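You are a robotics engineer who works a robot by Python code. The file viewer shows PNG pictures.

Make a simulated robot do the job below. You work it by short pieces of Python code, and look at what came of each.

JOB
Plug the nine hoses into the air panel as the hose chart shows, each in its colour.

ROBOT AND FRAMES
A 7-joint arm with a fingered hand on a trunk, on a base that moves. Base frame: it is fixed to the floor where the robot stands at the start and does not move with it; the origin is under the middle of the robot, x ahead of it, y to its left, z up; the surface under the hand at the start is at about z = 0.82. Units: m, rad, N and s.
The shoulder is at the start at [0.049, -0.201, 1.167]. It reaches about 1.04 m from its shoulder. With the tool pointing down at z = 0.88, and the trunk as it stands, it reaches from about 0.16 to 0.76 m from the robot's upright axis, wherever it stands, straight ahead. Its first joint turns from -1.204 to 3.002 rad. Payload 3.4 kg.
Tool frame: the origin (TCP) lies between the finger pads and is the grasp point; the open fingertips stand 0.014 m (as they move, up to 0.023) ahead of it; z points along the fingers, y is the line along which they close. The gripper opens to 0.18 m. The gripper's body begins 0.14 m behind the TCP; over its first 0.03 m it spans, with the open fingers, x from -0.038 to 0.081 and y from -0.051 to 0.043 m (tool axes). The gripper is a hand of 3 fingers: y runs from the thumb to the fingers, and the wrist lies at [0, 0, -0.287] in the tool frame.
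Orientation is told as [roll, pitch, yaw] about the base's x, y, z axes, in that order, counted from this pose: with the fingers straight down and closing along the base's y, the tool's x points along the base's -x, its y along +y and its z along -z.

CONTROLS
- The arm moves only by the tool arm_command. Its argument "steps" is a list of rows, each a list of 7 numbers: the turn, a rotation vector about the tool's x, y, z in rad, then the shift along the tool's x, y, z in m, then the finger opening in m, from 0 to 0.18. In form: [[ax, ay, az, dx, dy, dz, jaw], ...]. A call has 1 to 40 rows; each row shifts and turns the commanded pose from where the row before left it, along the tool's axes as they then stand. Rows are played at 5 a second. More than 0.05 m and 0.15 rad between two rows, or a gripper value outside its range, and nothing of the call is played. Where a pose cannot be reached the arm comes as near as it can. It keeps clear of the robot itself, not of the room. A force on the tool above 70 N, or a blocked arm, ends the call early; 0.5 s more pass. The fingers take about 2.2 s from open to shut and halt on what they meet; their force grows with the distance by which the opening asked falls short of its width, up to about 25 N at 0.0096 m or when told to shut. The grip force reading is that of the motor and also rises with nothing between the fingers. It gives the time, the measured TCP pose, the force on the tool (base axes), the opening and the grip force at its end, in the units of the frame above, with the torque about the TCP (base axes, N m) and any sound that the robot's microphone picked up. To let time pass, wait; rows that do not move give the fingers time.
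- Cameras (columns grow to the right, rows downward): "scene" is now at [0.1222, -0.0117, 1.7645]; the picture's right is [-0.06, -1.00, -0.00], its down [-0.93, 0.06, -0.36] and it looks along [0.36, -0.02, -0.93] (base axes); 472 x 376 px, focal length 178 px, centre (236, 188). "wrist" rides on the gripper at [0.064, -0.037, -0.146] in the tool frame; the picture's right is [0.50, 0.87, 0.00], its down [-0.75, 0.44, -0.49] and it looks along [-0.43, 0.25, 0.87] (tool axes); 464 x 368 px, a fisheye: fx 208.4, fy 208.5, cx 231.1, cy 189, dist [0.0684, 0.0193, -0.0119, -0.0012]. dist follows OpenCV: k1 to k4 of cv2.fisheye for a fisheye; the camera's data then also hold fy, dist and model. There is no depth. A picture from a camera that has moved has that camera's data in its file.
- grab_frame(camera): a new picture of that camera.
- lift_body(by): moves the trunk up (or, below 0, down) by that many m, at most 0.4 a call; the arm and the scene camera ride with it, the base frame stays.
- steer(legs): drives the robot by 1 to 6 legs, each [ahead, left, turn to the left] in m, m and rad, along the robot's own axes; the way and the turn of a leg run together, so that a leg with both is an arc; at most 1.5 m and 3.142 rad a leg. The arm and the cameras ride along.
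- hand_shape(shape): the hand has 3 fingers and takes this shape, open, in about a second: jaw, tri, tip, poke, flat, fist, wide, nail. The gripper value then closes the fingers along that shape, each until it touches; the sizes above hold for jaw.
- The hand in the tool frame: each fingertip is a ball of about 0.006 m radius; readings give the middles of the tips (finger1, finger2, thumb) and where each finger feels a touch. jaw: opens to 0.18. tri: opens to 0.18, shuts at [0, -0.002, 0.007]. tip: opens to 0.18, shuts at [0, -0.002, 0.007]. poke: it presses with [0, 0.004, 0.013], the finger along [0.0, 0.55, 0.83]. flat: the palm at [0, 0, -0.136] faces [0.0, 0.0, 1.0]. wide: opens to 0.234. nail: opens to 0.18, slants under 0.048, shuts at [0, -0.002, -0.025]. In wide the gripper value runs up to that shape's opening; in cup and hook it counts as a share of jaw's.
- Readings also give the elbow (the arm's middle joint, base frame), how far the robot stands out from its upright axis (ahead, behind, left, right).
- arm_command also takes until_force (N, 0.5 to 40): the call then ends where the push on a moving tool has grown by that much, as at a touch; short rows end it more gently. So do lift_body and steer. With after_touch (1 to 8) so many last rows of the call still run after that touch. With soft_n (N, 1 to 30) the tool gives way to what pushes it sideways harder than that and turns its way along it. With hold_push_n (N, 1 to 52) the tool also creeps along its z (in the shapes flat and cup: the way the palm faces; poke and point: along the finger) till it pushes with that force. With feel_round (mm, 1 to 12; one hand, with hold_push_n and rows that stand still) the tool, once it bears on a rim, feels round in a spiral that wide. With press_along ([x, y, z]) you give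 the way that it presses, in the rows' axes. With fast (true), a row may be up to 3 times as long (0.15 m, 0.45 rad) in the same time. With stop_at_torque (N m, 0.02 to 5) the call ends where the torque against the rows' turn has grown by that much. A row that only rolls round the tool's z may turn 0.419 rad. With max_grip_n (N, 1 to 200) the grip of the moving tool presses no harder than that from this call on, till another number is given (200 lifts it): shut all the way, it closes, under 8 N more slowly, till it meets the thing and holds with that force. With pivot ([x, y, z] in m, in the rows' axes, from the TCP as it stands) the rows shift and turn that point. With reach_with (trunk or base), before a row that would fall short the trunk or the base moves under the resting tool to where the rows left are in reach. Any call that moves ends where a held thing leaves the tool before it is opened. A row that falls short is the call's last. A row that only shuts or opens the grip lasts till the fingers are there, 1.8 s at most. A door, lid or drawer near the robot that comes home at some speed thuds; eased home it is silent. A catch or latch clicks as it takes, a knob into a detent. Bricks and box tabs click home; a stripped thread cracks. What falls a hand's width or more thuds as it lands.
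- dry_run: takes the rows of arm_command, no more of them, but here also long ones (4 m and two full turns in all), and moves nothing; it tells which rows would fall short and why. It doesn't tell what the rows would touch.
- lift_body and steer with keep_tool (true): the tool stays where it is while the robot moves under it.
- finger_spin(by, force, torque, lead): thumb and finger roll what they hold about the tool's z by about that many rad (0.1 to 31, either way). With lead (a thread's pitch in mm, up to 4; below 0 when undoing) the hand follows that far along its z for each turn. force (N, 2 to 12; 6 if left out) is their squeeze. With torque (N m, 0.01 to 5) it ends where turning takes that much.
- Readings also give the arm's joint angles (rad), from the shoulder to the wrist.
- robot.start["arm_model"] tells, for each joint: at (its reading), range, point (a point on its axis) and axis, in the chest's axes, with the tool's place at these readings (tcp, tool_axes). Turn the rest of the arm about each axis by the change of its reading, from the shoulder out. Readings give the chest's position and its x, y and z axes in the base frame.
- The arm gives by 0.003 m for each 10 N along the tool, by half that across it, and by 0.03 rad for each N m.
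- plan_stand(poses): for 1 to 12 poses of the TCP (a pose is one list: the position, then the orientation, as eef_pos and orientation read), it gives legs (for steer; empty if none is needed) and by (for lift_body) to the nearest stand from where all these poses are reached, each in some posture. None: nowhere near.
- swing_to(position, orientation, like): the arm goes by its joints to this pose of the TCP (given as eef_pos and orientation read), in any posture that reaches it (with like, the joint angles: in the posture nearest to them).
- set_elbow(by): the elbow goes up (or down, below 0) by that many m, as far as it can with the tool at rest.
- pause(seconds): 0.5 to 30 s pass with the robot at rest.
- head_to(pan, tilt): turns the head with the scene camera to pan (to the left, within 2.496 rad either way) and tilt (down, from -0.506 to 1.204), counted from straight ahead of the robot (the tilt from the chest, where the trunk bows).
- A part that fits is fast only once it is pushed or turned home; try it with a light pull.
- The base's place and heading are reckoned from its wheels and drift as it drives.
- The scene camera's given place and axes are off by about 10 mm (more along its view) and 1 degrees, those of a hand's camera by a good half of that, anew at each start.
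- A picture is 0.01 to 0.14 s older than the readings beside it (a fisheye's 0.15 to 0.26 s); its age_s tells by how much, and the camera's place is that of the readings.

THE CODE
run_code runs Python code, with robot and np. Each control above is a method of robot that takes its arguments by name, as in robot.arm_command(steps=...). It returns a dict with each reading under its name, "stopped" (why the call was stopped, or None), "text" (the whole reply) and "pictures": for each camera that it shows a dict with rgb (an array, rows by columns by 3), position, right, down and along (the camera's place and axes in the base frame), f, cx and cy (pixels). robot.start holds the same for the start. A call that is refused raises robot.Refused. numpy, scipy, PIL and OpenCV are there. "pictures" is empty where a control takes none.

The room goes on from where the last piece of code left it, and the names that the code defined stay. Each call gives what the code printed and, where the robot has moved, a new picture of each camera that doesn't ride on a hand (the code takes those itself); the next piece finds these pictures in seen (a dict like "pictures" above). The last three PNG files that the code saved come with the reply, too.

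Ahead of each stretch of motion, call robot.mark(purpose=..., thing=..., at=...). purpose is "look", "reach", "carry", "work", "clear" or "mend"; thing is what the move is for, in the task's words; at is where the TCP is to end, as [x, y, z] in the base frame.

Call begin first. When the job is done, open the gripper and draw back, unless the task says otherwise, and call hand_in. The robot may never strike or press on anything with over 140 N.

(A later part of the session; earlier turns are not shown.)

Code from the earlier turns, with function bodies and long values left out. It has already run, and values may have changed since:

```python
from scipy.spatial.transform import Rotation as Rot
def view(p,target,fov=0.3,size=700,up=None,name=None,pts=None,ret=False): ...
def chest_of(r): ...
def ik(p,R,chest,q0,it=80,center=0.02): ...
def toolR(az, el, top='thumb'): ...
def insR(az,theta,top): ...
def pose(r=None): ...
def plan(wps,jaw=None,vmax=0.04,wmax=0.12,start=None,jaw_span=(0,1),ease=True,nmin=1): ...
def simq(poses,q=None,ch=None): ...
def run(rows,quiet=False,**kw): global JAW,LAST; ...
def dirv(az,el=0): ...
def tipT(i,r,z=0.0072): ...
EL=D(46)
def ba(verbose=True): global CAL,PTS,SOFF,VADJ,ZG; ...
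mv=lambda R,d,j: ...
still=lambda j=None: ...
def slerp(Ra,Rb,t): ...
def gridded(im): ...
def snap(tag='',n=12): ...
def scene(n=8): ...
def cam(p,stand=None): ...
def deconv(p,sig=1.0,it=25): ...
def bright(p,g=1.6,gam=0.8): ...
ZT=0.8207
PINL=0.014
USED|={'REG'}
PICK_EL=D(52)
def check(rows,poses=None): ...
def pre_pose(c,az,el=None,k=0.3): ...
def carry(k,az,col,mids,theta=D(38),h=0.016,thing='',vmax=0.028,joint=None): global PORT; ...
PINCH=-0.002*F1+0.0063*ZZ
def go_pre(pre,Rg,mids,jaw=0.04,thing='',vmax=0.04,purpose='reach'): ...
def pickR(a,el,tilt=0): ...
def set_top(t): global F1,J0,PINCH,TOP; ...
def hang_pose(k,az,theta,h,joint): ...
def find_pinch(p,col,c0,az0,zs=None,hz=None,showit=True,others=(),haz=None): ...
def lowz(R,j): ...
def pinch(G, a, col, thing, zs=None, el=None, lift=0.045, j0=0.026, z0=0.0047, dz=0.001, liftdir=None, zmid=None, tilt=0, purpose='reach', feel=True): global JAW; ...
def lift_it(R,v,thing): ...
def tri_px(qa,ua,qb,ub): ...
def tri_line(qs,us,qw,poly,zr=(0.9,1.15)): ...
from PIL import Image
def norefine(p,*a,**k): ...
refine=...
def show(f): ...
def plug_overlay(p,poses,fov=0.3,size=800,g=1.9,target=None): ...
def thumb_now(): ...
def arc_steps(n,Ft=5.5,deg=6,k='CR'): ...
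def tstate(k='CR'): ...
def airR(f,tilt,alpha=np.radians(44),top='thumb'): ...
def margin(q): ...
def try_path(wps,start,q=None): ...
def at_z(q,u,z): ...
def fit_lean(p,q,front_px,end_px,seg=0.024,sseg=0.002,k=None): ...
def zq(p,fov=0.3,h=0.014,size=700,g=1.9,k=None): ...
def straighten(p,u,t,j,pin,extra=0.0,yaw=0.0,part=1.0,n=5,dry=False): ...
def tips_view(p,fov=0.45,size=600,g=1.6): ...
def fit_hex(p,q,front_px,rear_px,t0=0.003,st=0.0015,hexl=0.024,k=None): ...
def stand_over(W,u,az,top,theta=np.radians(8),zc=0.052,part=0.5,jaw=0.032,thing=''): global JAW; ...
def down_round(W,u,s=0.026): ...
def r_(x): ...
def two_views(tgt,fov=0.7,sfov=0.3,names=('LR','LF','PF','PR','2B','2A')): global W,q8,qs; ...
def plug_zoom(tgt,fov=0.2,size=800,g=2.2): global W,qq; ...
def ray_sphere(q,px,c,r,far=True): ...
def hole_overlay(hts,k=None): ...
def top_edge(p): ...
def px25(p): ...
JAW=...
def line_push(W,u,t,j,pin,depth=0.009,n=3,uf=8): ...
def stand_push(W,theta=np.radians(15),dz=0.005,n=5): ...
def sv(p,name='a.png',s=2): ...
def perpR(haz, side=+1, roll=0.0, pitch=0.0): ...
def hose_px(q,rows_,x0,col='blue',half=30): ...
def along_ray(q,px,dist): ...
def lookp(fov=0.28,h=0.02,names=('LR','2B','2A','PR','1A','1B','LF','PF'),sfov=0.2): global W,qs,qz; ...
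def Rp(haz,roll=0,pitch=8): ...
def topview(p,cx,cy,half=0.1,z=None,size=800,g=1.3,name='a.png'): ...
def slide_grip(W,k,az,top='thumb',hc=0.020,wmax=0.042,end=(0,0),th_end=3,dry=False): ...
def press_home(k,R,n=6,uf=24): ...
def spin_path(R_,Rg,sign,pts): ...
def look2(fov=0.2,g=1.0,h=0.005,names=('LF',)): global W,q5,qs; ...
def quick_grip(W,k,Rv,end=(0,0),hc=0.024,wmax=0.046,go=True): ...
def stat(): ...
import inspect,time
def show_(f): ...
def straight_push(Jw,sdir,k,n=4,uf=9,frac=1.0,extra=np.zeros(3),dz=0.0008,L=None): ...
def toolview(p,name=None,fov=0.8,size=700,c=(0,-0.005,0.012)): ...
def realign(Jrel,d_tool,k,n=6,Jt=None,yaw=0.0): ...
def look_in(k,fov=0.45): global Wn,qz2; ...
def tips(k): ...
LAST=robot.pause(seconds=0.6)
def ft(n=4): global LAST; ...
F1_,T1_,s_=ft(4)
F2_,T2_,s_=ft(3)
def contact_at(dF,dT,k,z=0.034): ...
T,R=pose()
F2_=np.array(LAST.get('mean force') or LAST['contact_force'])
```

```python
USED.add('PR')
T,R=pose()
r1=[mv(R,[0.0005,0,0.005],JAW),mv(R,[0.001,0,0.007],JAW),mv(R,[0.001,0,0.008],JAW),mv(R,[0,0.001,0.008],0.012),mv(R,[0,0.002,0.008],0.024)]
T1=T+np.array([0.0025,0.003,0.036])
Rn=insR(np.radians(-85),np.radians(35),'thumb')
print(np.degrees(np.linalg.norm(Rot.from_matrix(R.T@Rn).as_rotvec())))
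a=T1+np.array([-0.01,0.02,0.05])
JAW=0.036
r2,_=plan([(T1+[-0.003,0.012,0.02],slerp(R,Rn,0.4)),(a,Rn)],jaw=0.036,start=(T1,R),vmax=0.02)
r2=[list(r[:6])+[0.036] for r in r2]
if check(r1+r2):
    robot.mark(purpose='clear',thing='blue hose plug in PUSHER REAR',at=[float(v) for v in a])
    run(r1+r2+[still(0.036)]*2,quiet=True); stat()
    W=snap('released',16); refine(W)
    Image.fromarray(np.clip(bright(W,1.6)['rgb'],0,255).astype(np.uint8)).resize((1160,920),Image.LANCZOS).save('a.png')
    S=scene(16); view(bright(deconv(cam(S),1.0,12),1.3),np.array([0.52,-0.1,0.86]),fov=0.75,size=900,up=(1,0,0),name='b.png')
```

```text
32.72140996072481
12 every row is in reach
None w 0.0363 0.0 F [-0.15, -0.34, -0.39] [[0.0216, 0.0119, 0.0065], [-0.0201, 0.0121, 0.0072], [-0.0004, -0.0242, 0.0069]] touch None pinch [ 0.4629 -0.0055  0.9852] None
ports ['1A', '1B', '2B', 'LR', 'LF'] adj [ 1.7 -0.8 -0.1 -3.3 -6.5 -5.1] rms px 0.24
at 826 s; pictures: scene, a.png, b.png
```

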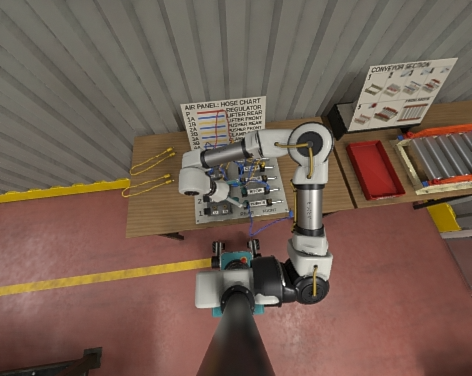

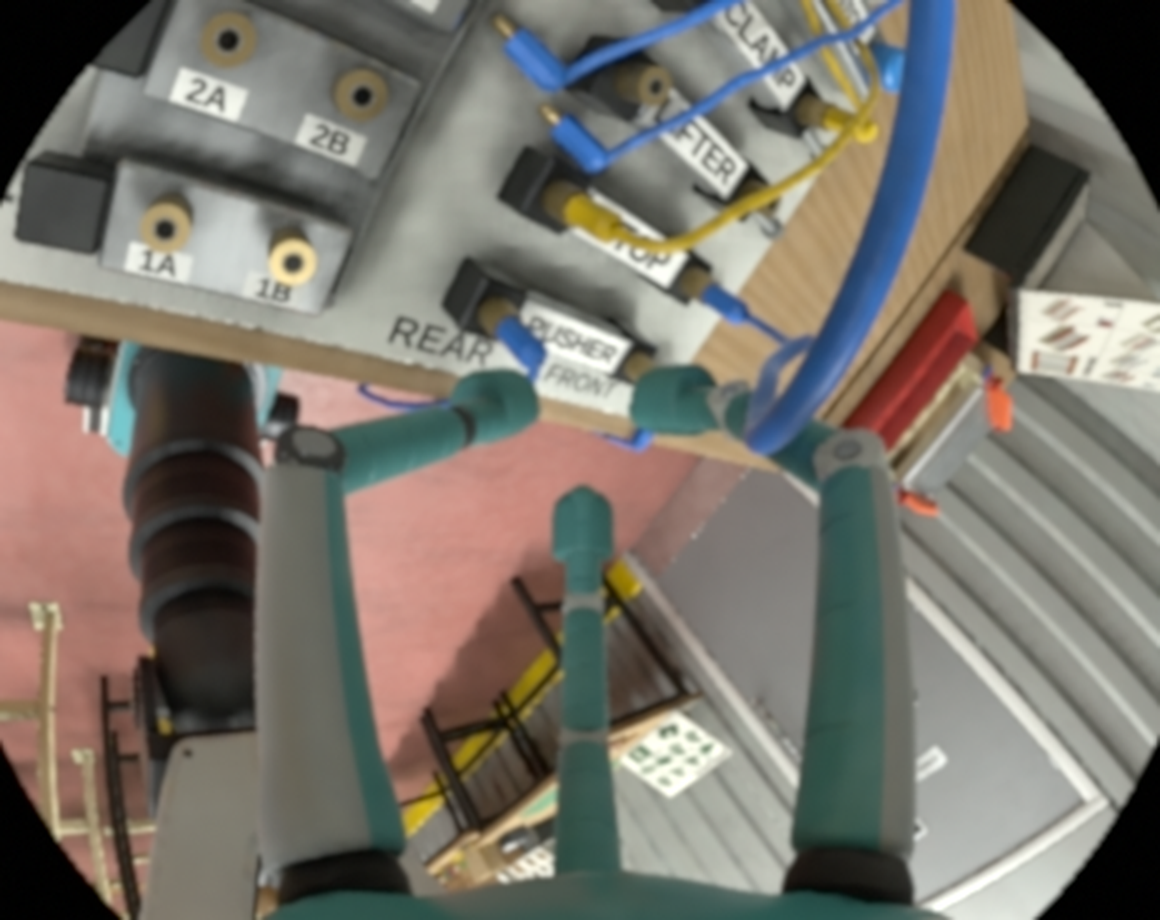

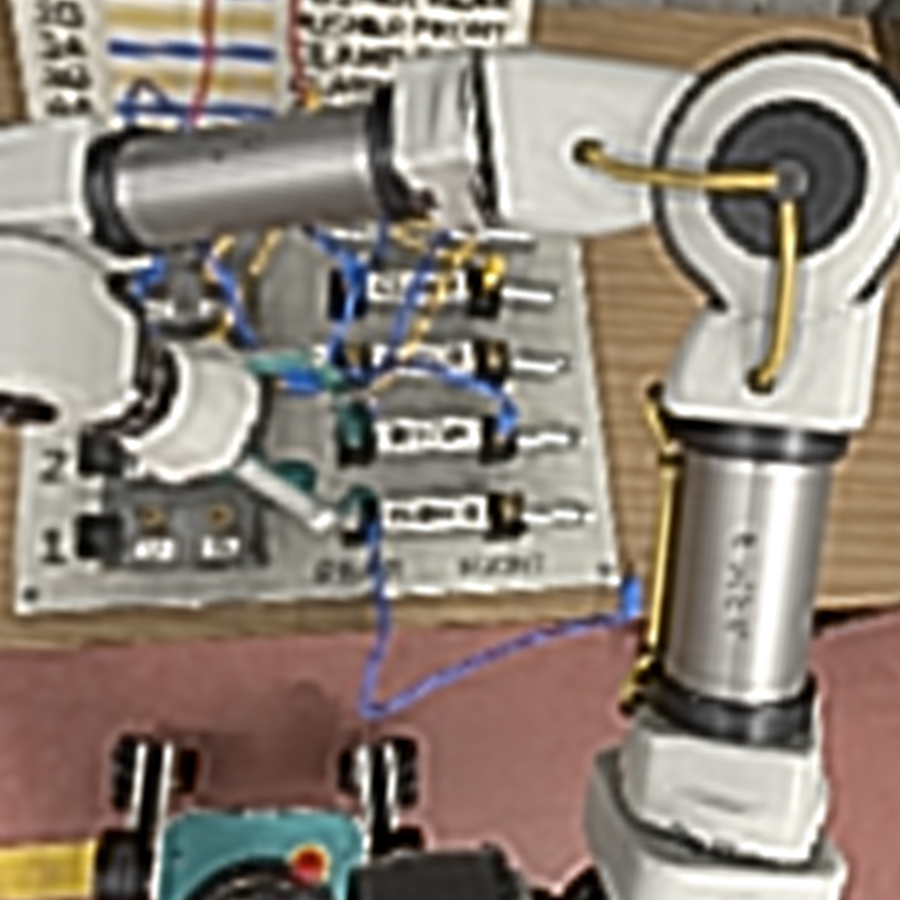

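```python
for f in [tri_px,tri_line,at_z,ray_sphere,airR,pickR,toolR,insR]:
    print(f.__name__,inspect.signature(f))
show_(airR); show_(tri_line)
tgt=np.array([0.39,-0.2,0.82])
q8=view(bright(deconv(cam(W),1.0,12),1.6),tgt,fov=0.7,size=1000,up=(1,0,0),ret=True); Image.fromarray(gridded(np.asarray(q8['rgb']).astype(np.uint8))).save('z.png')
qs=view(bright(deconv(cam(S),1.0,12),1.3),np.array([0.38,-0.15,0.82]),fov=0.35,size=900,up=(1,0,0),ret=True); Image.fromarray(gridded(np.asarray(qs['rgb']).astype(np.uint8))).save('b.png')
```

```text
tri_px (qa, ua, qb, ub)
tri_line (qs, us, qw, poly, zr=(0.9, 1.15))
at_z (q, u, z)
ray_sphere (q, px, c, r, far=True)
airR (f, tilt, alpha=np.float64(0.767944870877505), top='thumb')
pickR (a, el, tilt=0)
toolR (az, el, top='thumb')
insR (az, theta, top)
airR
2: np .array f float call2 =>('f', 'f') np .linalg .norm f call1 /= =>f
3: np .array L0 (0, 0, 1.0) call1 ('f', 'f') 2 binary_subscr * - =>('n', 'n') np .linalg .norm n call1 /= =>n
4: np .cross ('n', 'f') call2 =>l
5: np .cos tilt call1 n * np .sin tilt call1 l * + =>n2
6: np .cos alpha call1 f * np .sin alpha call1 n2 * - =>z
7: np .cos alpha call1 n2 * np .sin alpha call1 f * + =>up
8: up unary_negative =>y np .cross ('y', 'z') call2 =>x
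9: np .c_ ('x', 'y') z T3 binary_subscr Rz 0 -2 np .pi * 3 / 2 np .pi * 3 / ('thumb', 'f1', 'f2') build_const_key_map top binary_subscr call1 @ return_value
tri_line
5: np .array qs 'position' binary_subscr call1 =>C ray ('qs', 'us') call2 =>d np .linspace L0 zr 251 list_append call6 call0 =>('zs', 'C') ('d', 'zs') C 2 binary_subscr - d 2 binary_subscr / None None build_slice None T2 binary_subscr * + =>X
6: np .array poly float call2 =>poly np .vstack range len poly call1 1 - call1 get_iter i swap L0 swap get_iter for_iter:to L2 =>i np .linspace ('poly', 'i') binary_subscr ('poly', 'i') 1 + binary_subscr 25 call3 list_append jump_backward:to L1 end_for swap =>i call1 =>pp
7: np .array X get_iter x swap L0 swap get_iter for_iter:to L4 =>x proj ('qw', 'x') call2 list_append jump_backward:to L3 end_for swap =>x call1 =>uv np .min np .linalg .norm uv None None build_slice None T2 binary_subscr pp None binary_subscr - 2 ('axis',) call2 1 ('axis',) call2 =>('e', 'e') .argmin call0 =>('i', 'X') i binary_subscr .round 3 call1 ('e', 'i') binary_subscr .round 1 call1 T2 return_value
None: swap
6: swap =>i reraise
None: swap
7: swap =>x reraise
at 826 s; pictures: z.png, b.png
```

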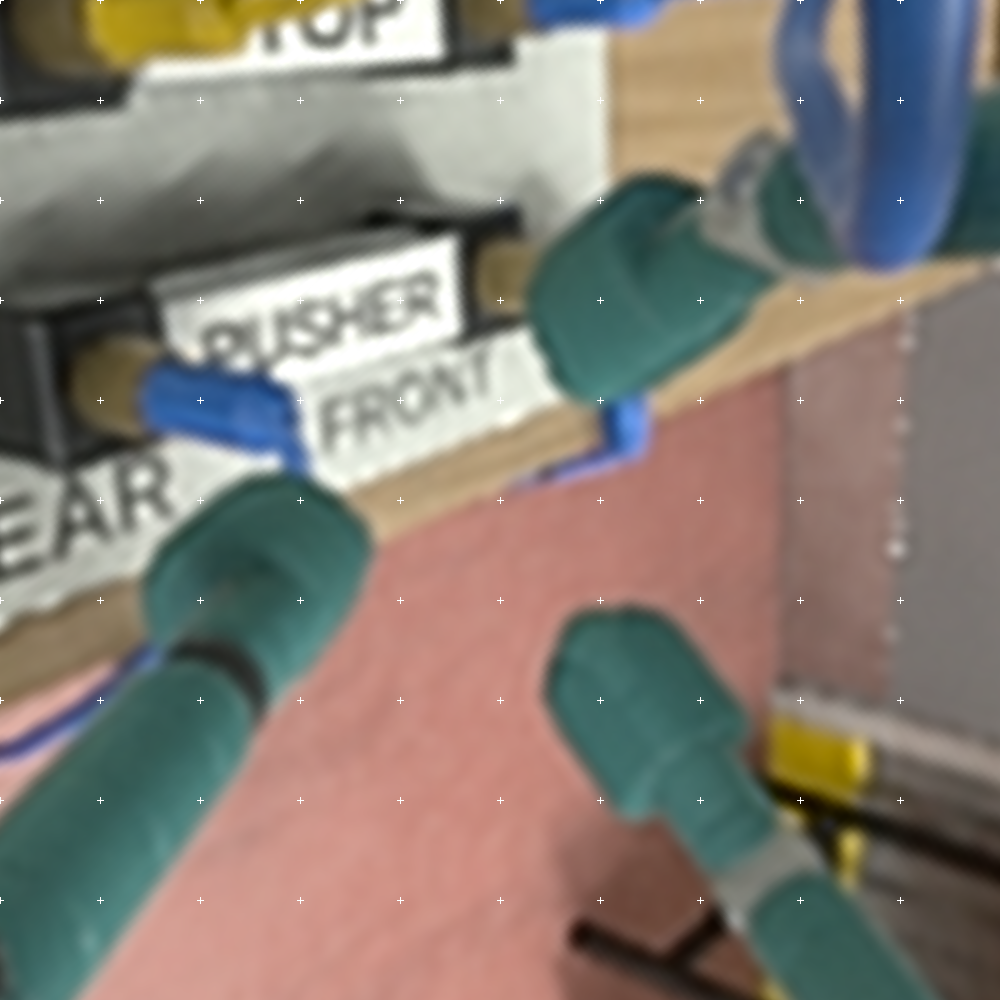

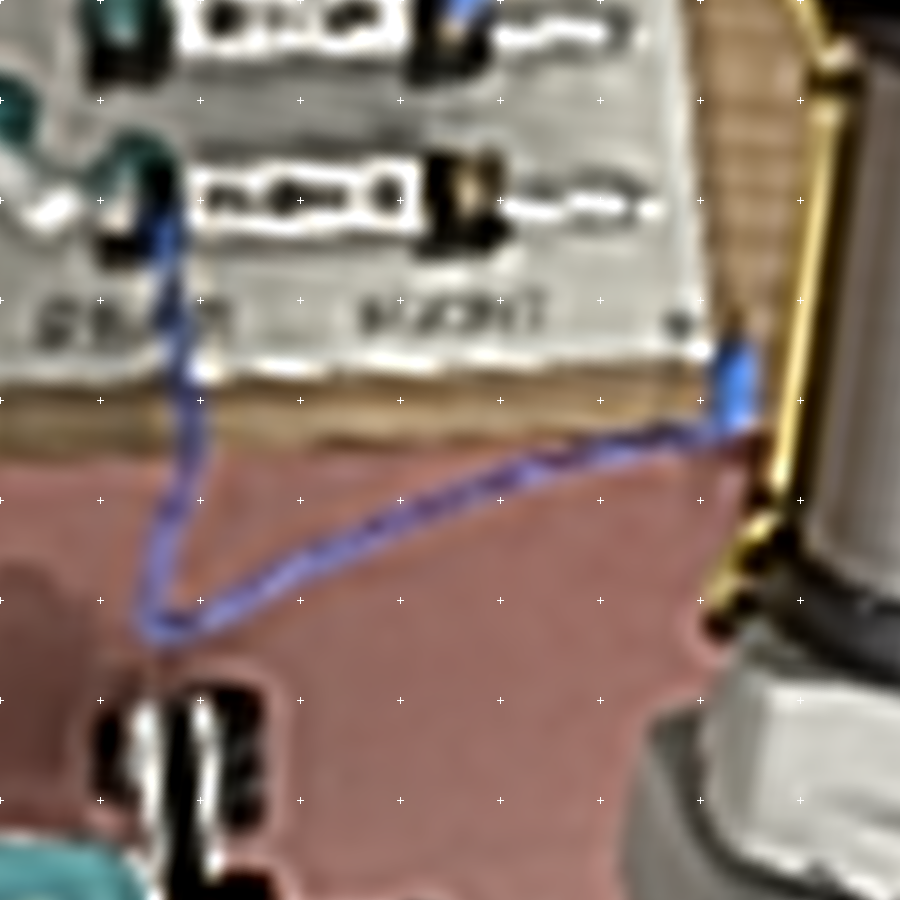

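```python
print('joint',tri_px(q8,[628,446],qs,[737,426]), at_z(q8,[628,446],0.828).round(4), at_z(qs,[737,426],0.828).round(4))
poly=[[628,448],[590,460],[550,472],[515,485],[400,525],[150,655],[100,700],[0,750]]
for us in ([700,435],[650,441],[600,452],[550,465],[500,480],[300,570],[200,618]):
    print(us,tri_line(qs,us,q8,poly,zr=(0.55,0.85)))
for u in ([375,542],[510,487],[650,425],[780,372],[900,315]): print('edge',at_z(q8,u,ZT).round(4))
for u in ([100,462],[400,448],[700,425]): print('edge scene',at_z(qs,u,ZT).round(4))
print('PF scene',at_z(qs,[468,190],0.882).round(4),PTS['PF'])
print(LAST['joint angles'],S['position'])
```

```text
joint (array([ 0.39430908, -0.26406868,  0.8246244 ]), np.float64(0.0037293917646812496)) [ 0.3971 -0.2609  0.828 ] [ 0.392  -0.2618  0.828 ]
[700, 435] (array([ 0.39 , -0.251,  0.814]), np.float64(0.4))
[650, 441] (array([ 0.388, -0.232,  0.809]), np.float64(0.8))
[600, 452] (array([ 0.384, -0.214,  0.802]), np.float64(1.6))
[550, 465] (array([ 0.38 , -0.196,  0.792]), np.float64(1.4))
[500, 480] (array([ 0.375, -0.178,  0.785]), np.float64(4.8))
[300, 570] (array([ 0.341, -0.104,  0.748]), np.float64(1.2))
[200, 618] (array([ 0.323, -0.066,  0.731]), np.float64(3.1))
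edge [ 0.3909 -0.1419  0.8207]
edge [ 0.3936 -0.2043  0.8207]
edge [ 0.3989 -0.2855  0.8207]
edge [ 0.4033 -0.3827  0.8207]
edge [ 0.4126 -0.4992  0.8207]
edge scene [ 0.3708 -0.018   0.8207]
edge scene [ 0.38   -0.1305  0.8207]
edge scene [ 0.3932 -0.2492  0.8207]
PF scene [ 0.4649 -0.1432  0.882 ] [ 0.47099024 -0.14823136  0.88223839]
[2.285, 0.075, -1.976, 1.862, -1.105, 1.728, -0.122] [0.223  0.0337 1.7573]
at 826 s; pictures: none, as the robot has not moved
```

```python
T,R=pose()
def downR(thumb_az):
    y=-np.array([np.cos(thumb_az),np.sin(thumb_az),0]); z=np.array([0,0,-1.0]); return np.c_[np.cross(y,z),y,z]
Rg=downR(np.radians(90))
pre=np.array([0.406,-0.262,0.885])
wps=[(np.array([0.425,-0.07,0.995]),slerp(R,Rg,0.35)),(np.array([0.408,-0.2,0.955]),slerp(R,Rg,0.85)),(pre,Rg)]
rows,poses=plan(wps,jaw=0.032,vmax=0.035)
print(len(rows),check(rows))
show_(try_path)
print(robot.dry_run(steps=[list(map(float,r)) for r in rows])['text'])
```

```text
11 every row is in reach
11 True
try_path
8: plan wps 0.03 0.04 0.12 start ('jaw', 'vmax', 'wmax', 'start') call5 unpack_sequence =>('rows', 'poses')
9: simq ('poses', 'q') ('q',) call2 =>qs_
10: qs_ -1 binary_subscr 0 binary_subscr max <code> make_function qs_ get_iter call0 call1 min <code> make_function qs_ get_iter call0 call1 T3 return_value
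every row is in reach
fingertips at the last pose, as now bent (base frame): [[0.426, -0.275, 0.879], [0.384, -0.275, 0.879], [0.405, -0.239, 0.879]]
at 826 s; pictures: scene
```

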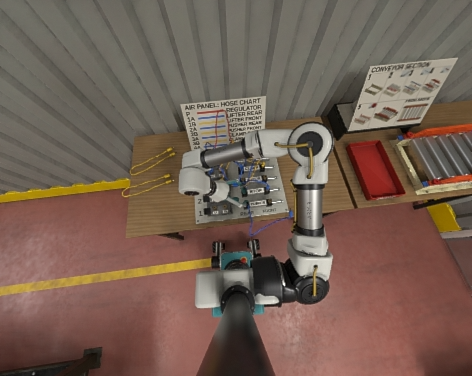

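```python
robot.mark(purpose='reach',thing='free plug of the PUSHER REAR blue hose',at=[0.408,-0.262,0.834])
run(rows+[still(0.032)]*2,quiet=True); stat(); print(LAST['joint angles'])
W=snap('over plug',16); refine(W)
topview(W,0.42,-0.26,half=0.07,z=0.827,size=840)
Image.fromarray(np.clip(bright(W,1.4)['rgb'],0,255).astype(np.uint8)).resize((1160,920),Image.LANCZOS).save('b.png')
```

```text
None w 0.0344 0.2 F [-0.12, -0.06, -0.49] [[0.02, 0.0102, 0.0065], [-0.0197, 0.012, 0.0071], [0.0001, -0.0225, 0.0072]] touch None pinch [ 0.4043 -0.2646  0.879 ] None
[2.21, 1.518, -2.1, 2.37, -1.553, 1.566, -0.73]
ports ['PF'] adj [ 1.1  0.3  0.1  0.3 -0.6 -0.3] rms px 0.05
at 829 s; pictures: scene, a.png, b.png
```

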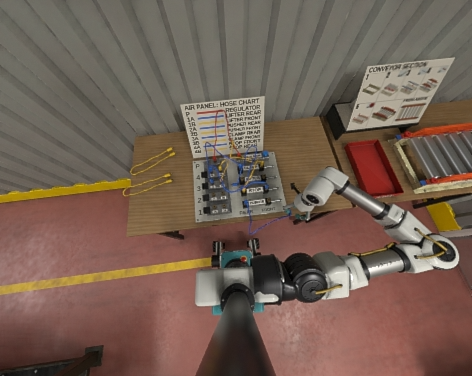

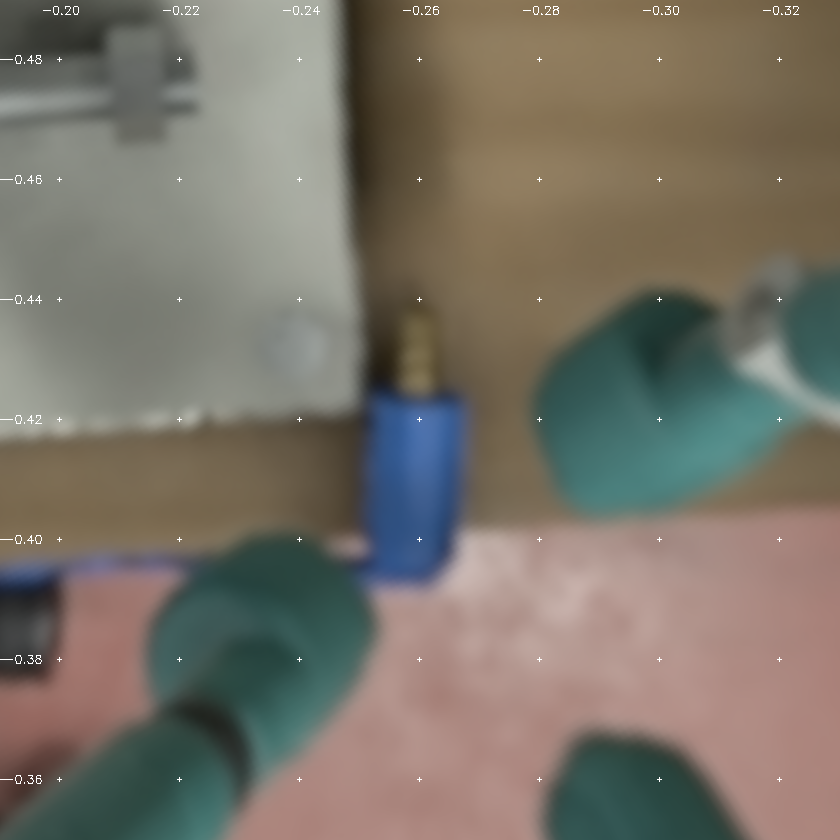

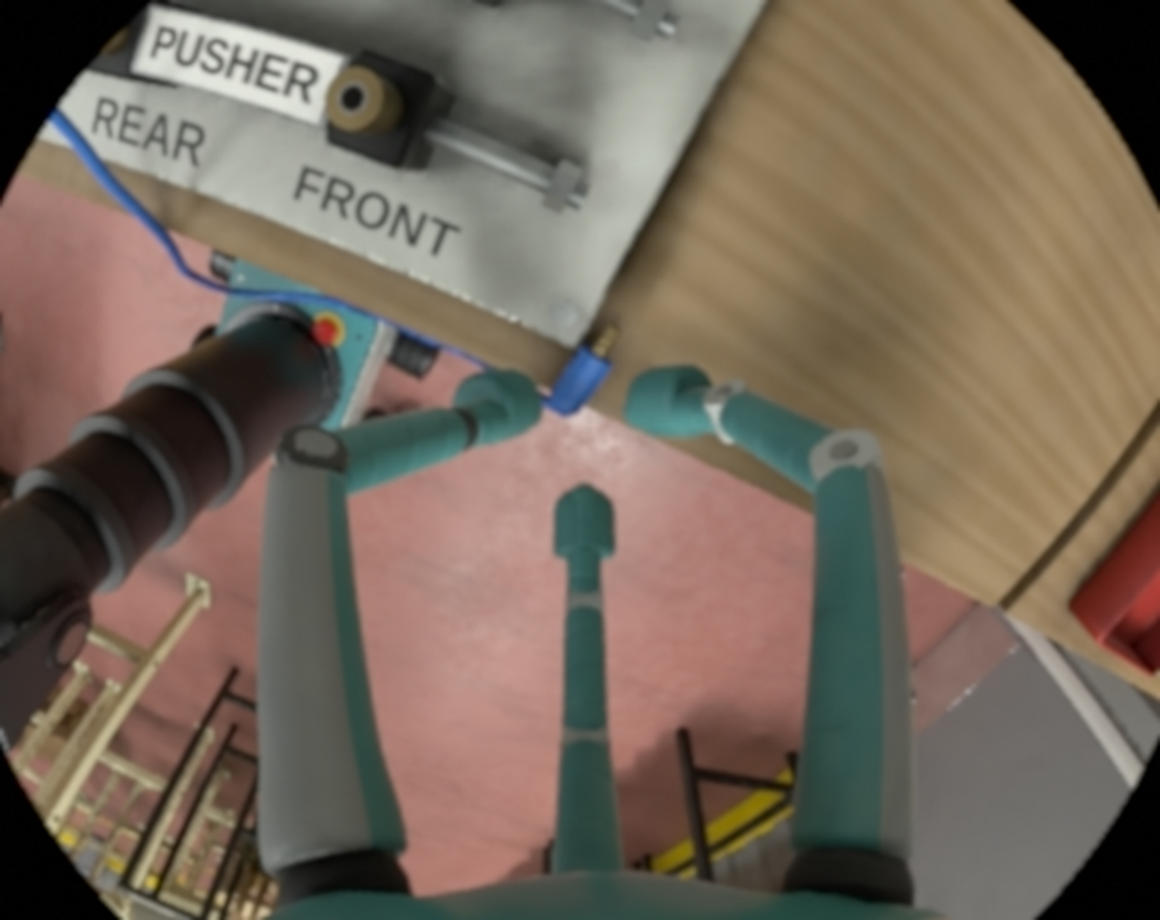

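```python
T,R=pose()
G_=np.array([0.4097,-0.2627,0.8365])
rows,_=plan([(G_+[0,0,0.012],Rg),(G_,Rg)],jaw=0.032,vmax=0.015)
run(rows+[mv(Rg,[0,0,-0.001],0.032)]*3,quiet=True,until_force=3); stat()
T,R=pose(); print(T)
Wq=snap('at plug',8); Wq['adj']=W.get('adj'); topview(Wq,0.415,-0.26,half=0.05,z=0.827,size=700)
```

```text
None w 0.0344 0.0 F [-0.2, 0.6, 0.8] [[0.02, 0.0102, 0.0065], [-0.0197, 0.012, 0.0071], [0.0001, -0.0225, 0.0072]] touch [[0.0178, 0.0144, 0.0145], None, None] pinch [ 0.4103 -0.2667  0.8281] None
[ 0.4103 -0.2647  0.8344]
at 832 s; pictures: scene, a.png
```

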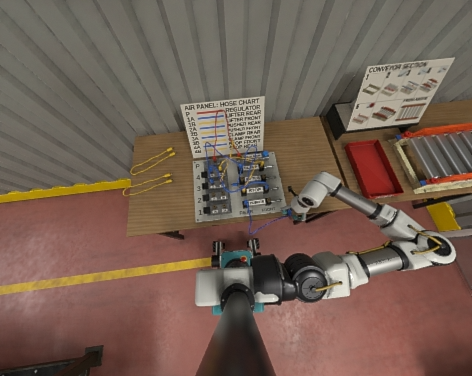

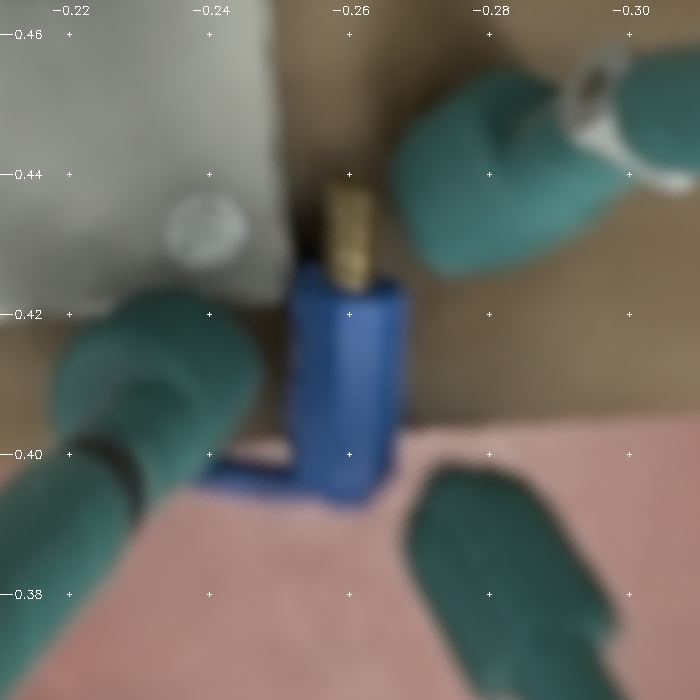

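```python
T,R=pose()
run([mv(R,[0.0,0.0005,0.001],0.028),still(0.012),still(0.012),still(0.012)],quiet=True,max_grip_n=8); stat()
Wq=snap('at plug',8); Wq['adj']=W.get('adj'); topview(Wq,0.415,-0.26,half=0.05,z=0.827,size=700)
```

```text
None w 0.0213 8.3 F [0.07, 0.26, 0.21] [[0.0092, 0.007, 0.0054], [-0.0091, 0.0056, 0.0046], [-0.0002, -0.0158, 0.0057]] touch [[0.0049, 0.0045, 0.0063], [-0.0073, 0.002, 0.0052], [-0.0015, -0.0128, 0.0062]] pinch [ 0.4108 -0.2651  0.8276] None
at 833 s; pictures: scene, a.png
```

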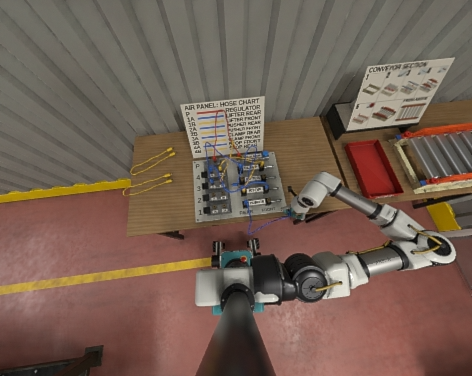

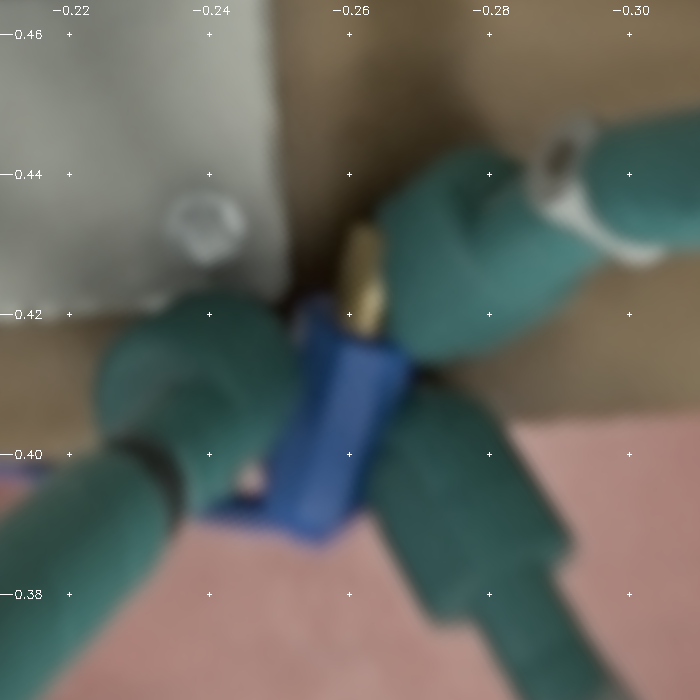

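```python
T,R=pose()
Jn=np.array([0.391,-0.254,0.827]); 
def about(Jt,deg,dz):
    M=Rot.from_rotvec([0,0,np.radians(deg)]).as_matrix()
    return (np.array([Jt[0],Jt[1],Jn[2]+dz])+M@(T-Jn),M@R)
wps=[about((0.391,-0.258),0,0.007),about((0.402,-0.275),-15,0.016),about((0.428,-0.296),-42,0.012),about((0.441,-0.303),-55,0.0012)]
rows,poses=plan(wps,vmax=0.009,wmax=0.1)
print(len(rows))
if check(rows):
    robot.mark(purpose='carry',thing='free plug of the PUSHER REAR blue hose, onto the bench',at=[float(v) for v in wps[-1][0]])
    run(rows+[still()],quiet=True); stat(); print(LAST['joint angles'],pose()[0])
    Wq=snap('laid',8); refine(Wq); topview(Wq,0.43,-0.28,half=0.07,z=0.827,size=700)
```

```text
13
13 every row is in reach
None w 0.0217 5.8 F [0.1, 0.6, 0.0] [[0.0098, 0.006, 0.0062], [-0.01, 0.0059, 0.005], [-0.0002, -0.0158, 0.0057]] touch [[0.0079, 0.0037, 0.0062], [-0.0095, 0.0023, 0.0047], [-0.0007, -0.0118, 0.0063]] pinch [ 0.4423 -0.3254  0.8308] None
[2.037, 1.58, -2.058, 2.175, -1.644, 1.477, -0.012] [ 0.4439 -0.3243  0.8371]
ports ['PF'] adj [ 2.3  0.2  0.1  0.2 -0.4 -1. ] rms px 0.07
at 837 s; pictures: scene, a.png
```

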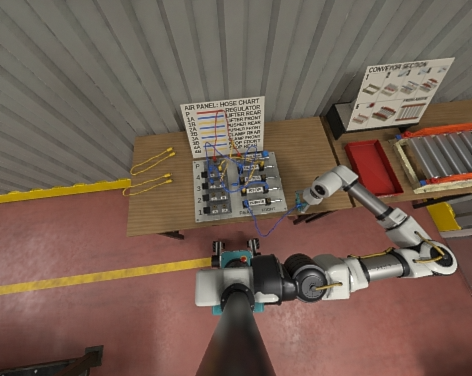

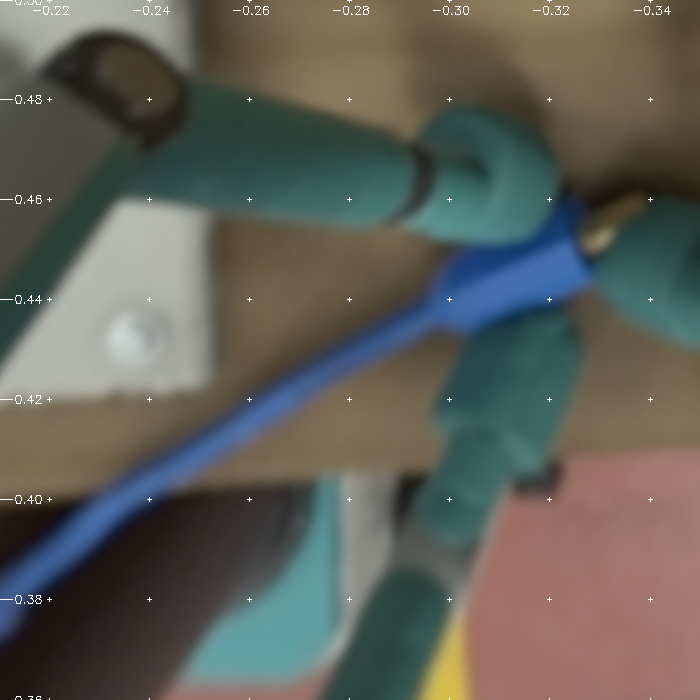

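```python
for f in [set_top,pre_pose,go_pre,find_pinch,pinch,lift_it,pickR,toolR,insR,hang_pose,carry,simq]:
    show_(f)
print('EL',np.degrees(EL),'PINCH',PINCH,'PINL',PINL)
```

```text
age .fromarray overlay ('q', 'c') d T2 L1 G 0.6 560 pts get_iter X swap L0 swap get_iter for_iter:to L17 =>X X 0.001 T2 list_append jump_backward:to L16 end_for swap =>X G 0.003 T2 L1 + f + 1.2 ('target', 'fov', 'size', 'pts', 'g') call7 call1 .save 'a.png' call1
18: G a T2 return_value
None: swap
16: swap =>s reraise
None: swap
17: swap =>X reraise
pinch
4: hand call0 unpack_sequence =>T =>R el copy pop_jump_if_true:to L1 PICK_EL =>el pickR ('a', 'el') tilt call3 =>Rg np .array G float call2 =>P zs pop_jump_if_not_none:to L2 ZT jump_forward:to L3 zs =>zs
5: np .cross L0 (0, 0, 1.0) dirv a call1 call2 =>l range 3 call1 get_iter i swap L0 swap get_iter for_iter:to L6 =>i tipT i 1 0 call3 F1 @ 0 compare_op:bool(<) pop_jump_if_true:to L5 jump_backward:to L4 i list_append jump_backward:to L4 end_for =>pair =>i
6: Rg tipT pair 0 binary_subscr 0.0098 0.007 call3 tipT pair 1 binary_subscr 0.0098 0.007 call3 + @ 2 / =>mid P l mid l @ * - =>P
7: zmid pop_jump_if_not_none:to L7 ('zs', 'z0') + jump_forward:to L8 zmid lowz Rg j0 call2 - P 2 =>None
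8: plan direct pop_jump_if_false:to L9 L0 jump_forward:to L10 P L0 (0, 0, 0.018) + Rg T2 L1 P L0 (0, 0, 0.003) + Rg T2 L1 + j0 T R T2 0.014 0.1 ('jaw', 'start', 'vmax', 'wmax') call5 unpack_sequence =>r1 =>_
9: r1 get_iter for_iter:to L12 =>r j0 r 6 =>None jump_backward:to L11 end_for
10: r1 mv Rg L0 (0, 0, -0.003) j0 call3 still j0 call1 still j0 call1 L3 += =>r1
11: check r1 call1 pop_jump_if_true:to L13 return_const:False
12: robot .mark ('purpose', 'thing') P get_iter v swap L0 swap get_iter for_iter:to L15 =>v float v call1 list_append jump_backward:to L14 end_for swap =>v ('purpose', 'thing', 'at') call3 run r1 True ('quiet',) call2 LAST 'mean force' binary_subscr 2 binary_subscr =>fz print LAST 'stopped' binary_subscr 'touch' LAST 'mean force' binary_subscr 'z' LAST 'eef_pos' binary_subscr 2 binary_subscr round P 2 binary_subscr 4 call2 call6
13: LAST 'stopped' binary_subscr pop_jump_if_false:to L16 return_const:False
14: 0 =>corr
15: feel pop_jump_if_false:to L22 zmid pop_jump_if_not_none:to L22
16: range 2 call1 get_iter for_iter:to L19 =>k
17: fz 0.6 compare_op:bool(>) pop_jump_if_false:to L18 jump_forward:to L20
18: run mv Rg L0 (0, 0, -0.0015) j0 call3 still j0 call1 still j0 call1 L3 True ('quiet',) call2 LAST 'mean force' binary_subscr 2 binary_subscr =>fz print '  lower' LAST 'mean force' binary_subscr LAST 'eef_pos' binary_subscr 2 binary_subscr call3 jump_backward:to L17
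16: end_for
19: fz 9 compare_op:bool(>) pop_jump_if_false:to L21 print 'blocked' call1 return_const:False
20: max fz 2 - -1.5 call2 0.0003 * =>corr
21: np .linspace j0 0.007 5 call3 =>js np .linspace 0 dz unary_negative 5 call3 np .array js get_iter j swap L0 swap get_iter for_iter:to L24 =>j lowz Rg j call2 list_append jump_backward:to L23 end_for swap =>j call1 - =>zz zz 1 None copy copy copy binary_slice corr += swap swap swap =>None
22: run range 4 call1 get_iter i swap L0 swap get_iter for_iter:to L26 =>i mv Rg 0 0 zz i 1 + binary_subscr zz i binary_subscr - L3 js i 1 + binary_subscr call3 list_append jump_backward:to L25 end_for swap =>i still 0.003 call1 L1 2 * + True ('quiet',) call2 print LAST 'stopped' binary_subscr 'w' LAST 'gripper_width' binary_subscr 'grip' LAST 'grasp_force' binary_subscr 'F' LAST 'contact_force' binary_subscr LAST 'fingertips' binary_subscr LAST 'clock' binary_subscr call9
23: LAST 'stopped' binary_subscr pop_jump_if_true:to L27 LAST 'gripper_width' binary_subscr 0.004 compare_op:bool(<) pop_jump_if_true:to L27 LAST 'grasp_force' binary_subscr 9 compare_op:bool(<) pop_jump_if_false:to L28 return_const:False
24: np .array liftdir pop_jump_if_none:to L29 liftdir jump_forward:to L30 L0 (0, 0, 1.0) call1 lift * =>v
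25: robot .mark 'carry' thing P v + get_iter x swap L0 swap get_iter for_iter:to L32 =>x float x call1 list_append jump_backward:to L31 end_for swap =>x ('purpose', 'thing', 'at') call3
26: run (0.15, 0.33, 0.34, 0.18) get_iter w swap L0 swap get_iter for_iter:to L34 =>w mv Rg v w * JAW call3 list_append jump_backward:to L33 end_for swap =>w still call0 still call0 L2 + True ('quiet',) call2 print LAST 'stopped' binary_subscr 'w' LAST 'gripper_width' binary_subscr 'grip' LAST 'grasp_force' binary_subscr LAST 'fingertips' binary_subscr LAST 'joint angles' binary_subscr call7
27: snap 'lifted' call1 =>W
28: Image .fromarray tview W 0.9 500 1.3 ('fov', 'size', 'g') call4 'rgb' binary_subscr call1 .save 'a.png' call1 return_const:True
None: swap
5: swap =>i reraise
None: swap
12: swap =>v reraise
None: swap
21: swap =>j reraise
None: swap
22: swap =>i reraise
None: swap
25: swap =>x reraise
None: swap
26: swap =>w reraise
lift_it
6: np .array LAST 'eef_pos' binary_subscr call1 =>T np .array v call1 =>v robot .mark 'carry' ('thing', 'T') v + get_iter x swap L0 swap get_iter for_iter:to L2 =>x float x call1 list_append jump_backward:to L1 end_for swap =>x ('purpose', 'thing', 'at') call3
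7: run (0.15, 0.33, 0.34, 0.18) get_iter w swap L0 swap get_iter for_iter:to L4 =>w mv ('R', 'v') w * JAW call3 list_append jump_backward:to L3 end_for swap =>w still call0 still call0 L2 + True ('quiet',) call2 print LAST 'stopped' binary_subscr 'w' LAST 'gripper_width' binary_subscr 'grip' LAST 'grasp_force' binary_subscr LAST 'fingertips' binary_subscr LAST 'joint angles' binary_subscr call7
8: snap 'lifted' call1 =>W Image .fromarray tview W 0.9 500 1.3 ('fov', 'size', 'g') call4 'rgb' binary_subscr call1 .save 'a.png' call1 W return_value
None: swap
6: swap =>x reraise
None: swap
7: swap =>w reraise
pickR
1: Rot .from_rotvec dirv a call1 tilt * call1 .as_matrix call0 toolR ('a', 'el') TOP call3 @ return_value
toolR
38: np .array np .cos az call1 np .sin az call1 0 L3 call1 =>h np .cos el call1 h * np .array 0 0 np .sin el call1 unary_negative L3 call1 + =>z
39: np .sin el call1 h * np .array 0 0 np .cos el call1 L3 call1 + =>up
40: up unary_negative =>y np .cross ('y', 'z') call2 =>x np .c_ ('x', 'y') z T3 binary_subscr =>R
41: R Rz 0 -2 np .pi * 3 / 2 np .pi * 3 / ('thumb', 'f1', 'f2') build_const_key_map top binary_subscr call1 @ return_value
insR
2: toolR az np .pi 2 / theta - 'thumb' call3 Rz np .pi call1 @ Rz 0 -2 np .pi * 3 / 2 np .pi * 3 / ('thumb', 'f1', 'f2') build_const_key_map top binary_subscr call1 @ return_value
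hang_pose
5: insR ('az', 'theta') TOP call3 =>R PTS k binary_subscr 0 0 h JL + L3 + ('R', 'joint') @ - R T2 return_value
carry
5: k =>PORT hand call0 unpack_sequence =>('T', 'R') hang_pose ('k', 'az') ('theta', 'h') joint pop_jump_if_not_none:to L1 J0 jump_forward:to L2 joint call5 unpack_sequence =>('pe', 'Re')
6: mids get_iter m swap L0 swap get_iter for_iter:to L4 =>m np .array m None 3 binary_slice float call2 slerp ('R', 'Re') m 3 binary_subscr call3 T2 list_append jump_backward:to L3 end_for swap =>m pe L0 (0, 0, 0.012) + slerp ('R', 'Re') 0.98 call3 T2 ('pe', 'Re') T2 L2 + =>wps
7: plan ('wps', 'T') R T2 vmax 0.11 ('start', 'vmax', 'wmax') call4 unpack_sequence =>rows =>poses
8: check rows poses call2 pop_jump_if_true:to L5 return_const:None
9: robot .mark 'carry' ('thing', 'pe') get_iter v swap L0 swap get_iter for_iter:to L7 =>v float v call1 list_append jump_backward:to L6 end_for swap =>v ('purpose', 'thing', 'at') call3
10: run rows still call0 L1 3 * + True ('quiet',) call2 print LAST 'stopped' binary_subscr 'w' LAST 'gripper_width' binary_subscr 'grip' LAST 'grasp_force' binary_subscr 'F' LAST .get 'mean force' call1 call7
11: over col call1 return_value
None: swap
6: swap =>m reraise
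None: swap
9: swap =>v reraise
simq
35: q pop_jump_if_not_none:to L1 np .array LAST 'joint angles' binary_subscr call1 jump_forward:to L2 q =>('q', 'ch') copy pop_jump_if_true:to L3 chest_of LAST call1 =>ch L0 =>out
36: poses get_iter for_iter:to L5 unpack_sequence =>('p', 'R')
37: ik ('p', 'R') ('ch', 'q') 16 call5 unpack_sequence =>('q', 'e') out .append ('q', 'e') T2 call1 jump_backward:to L4
36: end_for
38: out return_value
EL 46.0 PINCH [3.6739404e-19 2.0000000e-03 6.3000000e-03] PINL 0.014
at 837 s; pictures: none, as the robot has not moved
```

```python
for f in [set_top,pre_pose,go_pre,find_pinch,tipT,lowz]:
    show_(f)
print(np.degrees(PICK_EL))
```

```text
set_top
3: t =>TOP D 30 call1 D 270 call1 D 150 call1 ('f1', 'thumb', 'f2') build_const_key_map t binary_subscr =>a np .array np .cos a call1 np .sin a call1 0 L3 call1 =>F1 F1 0.0095 * L0 (0, 0, 0.0205) + =>J0 F1 -0.002 * L0 (0, 0, 0.0063) + =>PINCH return_const:None
pre_pose
16: toolR ('az', 'el') copy pop_jump_if_true:to L1 PICK_EL TOP call3 =>Rg np .array c float call2 dirv az call1 0.012 * - =>('G', 'c') 2 binary_subscr 0.012 + G 2 =>None
17: ('G', 'Rg') CT k * @ + Rg T2 return_value
go_pre
2: hand call0 unpack_sequence =>('T', 'R')
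3: mids get_iter m swap L0 swap get_iter for_iter:to L2 =>m np .array m None 3 binary_slice float call2 slerp ('R', 'Rg') m 3 binary_subscr call3 T2 list_append jump_backward:to L1 end_for swap =>m pre L0 (0, 0, 0.02) + slerp ('R', 'Rg') 0.97 call3 T2 ('pre', 'Rg') T2 L2 + =>wps
4: plan ('wps', 'jaw') ('T', 'R') T2 vmax 0.135 ('jaw', 'start', 'vmax', 'wmax') call5 unpack_sequence =>('rows', 'poses')
5: check ('rows', 'poses') call2 pop_jump_if_true:to L3 return_const:None
6: robot .mark ('purpose', 'thing') pre get_iter v swap L0 swap get_iter for_iter:to L5 =>v float v call1 list_append jump_backward:to L4 end_for swap =>v ('purpose', 'thing', 'at') call3
7: run rows still jaw call1 L1 2 * + True ('quiet',) call2 print LAST 'stopped' binary_subscr LAST 'eef_pos' binary_subscr LAST .get 'heard' call1 call3
8: snap 'pre' 12 call2 =>('W', 'W') return_value
None: swap
3: swap =>m reraise
None: swap
6: swap =>v reraise
find_pinch
6: zs pop_jump_if_not_none:to L1 ZT jump_forward:to L2 zs =>('zs', 'zs') 0.007 + =>z cam p call1 =>q
7: fit_flat q L1 others ('col', 'c0') ('az0', 'z') ('z',) call5 unpack_sequence =>('x', 'cost') np .array x 0 binary_subscr x 1 binary_subscr z L3 call1 =>c dirv x 2 binary_subscr call1 =>('d', 'c') d JL PINL - BL 2 / - * - =>J
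8: haz pop_jump_if_not_none:to L3 x 2 binary_subscr jump_forward:to L4 haz =>a hz pop_jump_if_none:to L5 hz jump_forward:to L6 zs 0.0055 + =>('hz', 'J') L1 =>pts
9: range 4 call1 get_iter for_iter:to L13 =>i
10: pts -1 binary_subscr dirv a call1 i 0 compare_op:bool(==) pop_jump_if_false:to L8 0.012 jump_forward:to L9 0.006 * - =>X hz X 2 =>None ridge ('q', 'col') X a hz call5 =>X
11: np .linalg .norm X call1 0.1 compare_op:bool(<) pop_jump_if_false:to L10 print 'hose hidden at' i call2 pts -1 binary_subscr dirv a call1 0.006 * - =>X
12: pts .append X call1 pts 0 binary_subscr X - =>v i 0 compare_op:bool(>) pop_jump_if_false:to L11 np .arctan2 v 1 binary_subscr v 0 binary_subscr call2 jump_forward:to L12 a =>a jump_backward:to L7
9: end_for
13: np .array pts call1 =>pts pts 0 binary_subscr pts -1 binary_subscr - =>v np .arctan2 v 1 binary_subscr v 0 binary_subscr call2 =>a pts 2 binary_subscr dirv a call1 J pts 2 binary_subscr - dirv a call1 @ BEHIND - 0.0045 - * + =>G
14: print 'plug' c .round 4 call1 'az %.0f hose az %.0f' np .degrees x 2 binary_subscr call1 np .degrees a call1 T2 % 'pinch' G .round 4 call1 'cost' round cost 1 call2 call7
15: showit pop_jump_if_false:to L18
16: np .cross L0 (0, 0, 1.0) dirv a call1 call2 =>l (1, -1) get_iter s swap L0 swap get_iter for_iter:to L15 =>s G s l * 0.016 * + dirv a call1 0.003 * - L0 (0, 0, 0.002) + 0.0064 T2 list_append jump_backward:to L14 end_for =>f =>s
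17: Image .fromarray overlay ('q', 'c') d T2 L1 G 0.6 560 pts get_iter X swap L0 swap get_iter for_iter:to L17 =>X X 0.001 T2 list_append jump_backward:to L16 end_for swap =>X G 0.003 T2 L1 + f + 1.2 ('target', 'fov', 'size', 'pts', 'g') call7 call1 .save 'a.png' call1
18: G a T2 return_value
None: swap
16: swap =>s reraise
None: swap
17: swap =>X reraise
tipT
16: D L0 (30, 150, 270) i binary_subscr call1 =>a np .array r np .cos a call1 * r np .sin a call1 * z L3 call1 return_value
lowz
None: make_cell:R make_cell:j
1: min R j T2 <code> make_function set_function_attribute:closure (0, 1, 2) get_iter call0 call1 return_value
52.0
at 837 s; pictures: none, as the robot has not moved
```

```python
T,R=pose()
set_top('f1')
r1=[mv(R,[0,0,-0.0018],JAW),still(0.032)]
run(r1,quiet=True); stat()
T,R=pose()
az=np.radians(-62); c=np.array([0.4455,-0.3125,0.8272])
Rg=toolR(az,np.radians(44),'f1')
pre=c+np.array([0,0,0.032])-dirv(az)*0.018
rows,poses=plan([(T+[0,0,0.014],slerp(R,Rg,0.08)),((T+pre)/2+[0,0,0.016],slerp(R,Rg,0.55)),(pre,Rg)],jaw=0.03,vmax=0.012,wmax=0.12)
print(len(rows))
if check(rows,poses):
    robot.mark(purpose='reach',thing='free plug of the PUSHER REAR blue hose',at=[float(v) for v in c])
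    run(rows+[still(0.03)]*2,quiet=True); stat(); print(LAST['joint angles'])
    W=snap('pre',16); refine(W); topview(W,0.44,-0.30,half=0.06,z=0.827,size=840)
    Image.fromarray(np.clip(bright(W,1.4)['rgb'],0,255).astype(np.uint8)).resize((1160,920),Image.LANCZOS).save('b.png')
```

```text
None w 0.033 0.0 F [0.3, 0.1, -0.1] [[0.0186, 0.0114, 0.0068], [-0.0189, 0.0109, 0.0072], [-0.0004, -0.0216, 0.0069]] touch None pinch [ 0.445  -0.3225  0.8272] None
11
11 would fall short: row 10 (row 10: joint 3, 4 at its end (1 is at the shoulder); short by 0.004 m and 0.087 rad; the last pose is in reach with the trunk moved by 0.05 m; with reach_with the robot looks for a place from which the rows are in reach) | model: end [ 1.87  0.84 -2.15  2.51 -2.13  1.97  0.67] err 0.0111
at 839 s; pictures: scene
```

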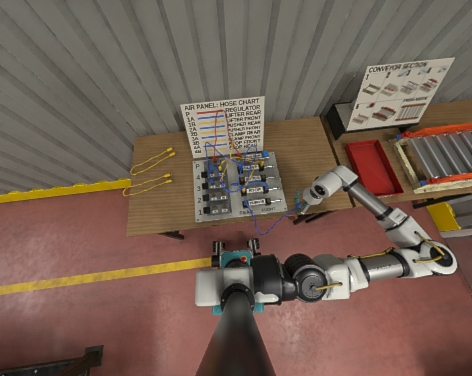

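```python
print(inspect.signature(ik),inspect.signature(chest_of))
ch=chest_of(LAST); print(ch)
def lifted(ch,dz):
    return (np.array(ch[0])+[0,0,dz],ch[1])
q0=np.array(LAST['joint angles'])
Tg=c+[0,0,0.004]-dirv(az)*0.008
for dz in (0,0.05,0.08,0.12):
    q=q0.copy()
    for (p_,R_) in poses: q,e=ik(p_,R_,lifted(ch,dz),q,16)
    print(dz,'pre',q.round(2),round(e,4))
    q,e=ik(Tg,Rg,lifted(ch,dz),q,30); print('   grasp',q.round(2),round(e,4))
```

```text
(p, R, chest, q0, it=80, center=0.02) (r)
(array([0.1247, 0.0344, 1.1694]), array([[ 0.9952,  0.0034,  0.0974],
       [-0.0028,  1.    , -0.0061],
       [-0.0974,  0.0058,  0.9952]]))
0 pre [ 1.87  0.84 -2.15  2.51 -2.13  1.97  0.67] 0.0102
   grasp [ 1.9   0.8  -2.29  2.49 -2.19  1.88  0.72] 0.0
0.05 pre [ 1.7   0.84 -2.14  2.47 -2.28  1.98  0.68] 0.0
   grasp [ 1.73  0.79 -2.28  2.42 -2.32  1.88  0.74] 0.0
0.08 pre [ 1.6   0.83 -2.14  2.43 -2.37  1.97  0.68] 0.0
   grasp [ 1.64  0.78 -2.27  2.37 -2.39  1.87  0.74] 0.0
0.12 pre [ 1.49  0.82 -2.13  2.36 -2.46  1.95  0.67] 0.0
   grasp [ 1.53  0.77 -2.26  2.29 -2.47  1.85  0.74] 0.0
at 839 s; pictures: none, as the robot has not moved
```

```python
T,R=pose()
robot.mark(purpose='reach',thing='free plug of the PUSHER REAR blue hose',at=[float(v) for v in c])
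run([mv(R,[0,0,0.006],0.032),mv(R,[0,0,0.012],0.032)],quiet=True)
LAST=robot.lift_body(by=0.08,keep_tool=True); print(LAST['stopped'],LAST['eef_pos'],LAST['joint angles'])
T,R=pose()
rows,poses=plan([((T+pre)/2+[0,0,0.008],slerp(R,Rg,0.5)),(pre,Rg)],jaw=0.03,vmax=0.012,wmax=0.12,start=(T,R))
print(len(rows))
if check(rows,poses):
    run(rows+[still(0.03)]*2,quiet=True); stat(); print(LAST['joint angles'])
    W=snap('pre',16); refine(W); topview(W,0.44,-0.30,half=0.06,z=0.827,size=840)
    Image.fromarray(np.clip(bright(W,1.4)['rgb'],0,255).astype(np.uint8)).resize((1160,920),Image.LANCZOS).save('b.png')
```

```text
None [0.4448, -0.3243, 0.8519] [1.932, 1.478, -2.229, 2.082, -1.714, 1.272, 0.005]
10
10 every row is in reach | model: end [ 1.57  0.82 -2.14  2.38 -2.35  1.94  0.64] err 0.0000
None w 0.0308 0.1 F [-0.18, 0.09, -0.28] [[0.0189, 0.0108, 0.0067], [-0.0189, 0.0109, 0.0072], [-0.0004, -0.0216, 0.0069]] touch None pinch [ 0.4383 -0.2983  0.853 ] None
[1.695, 0.77, -2.232, 2.421, -2.265, 1.908, 0.728]
no ports
at 844 s; pictures: scene, a.png, b.png
```

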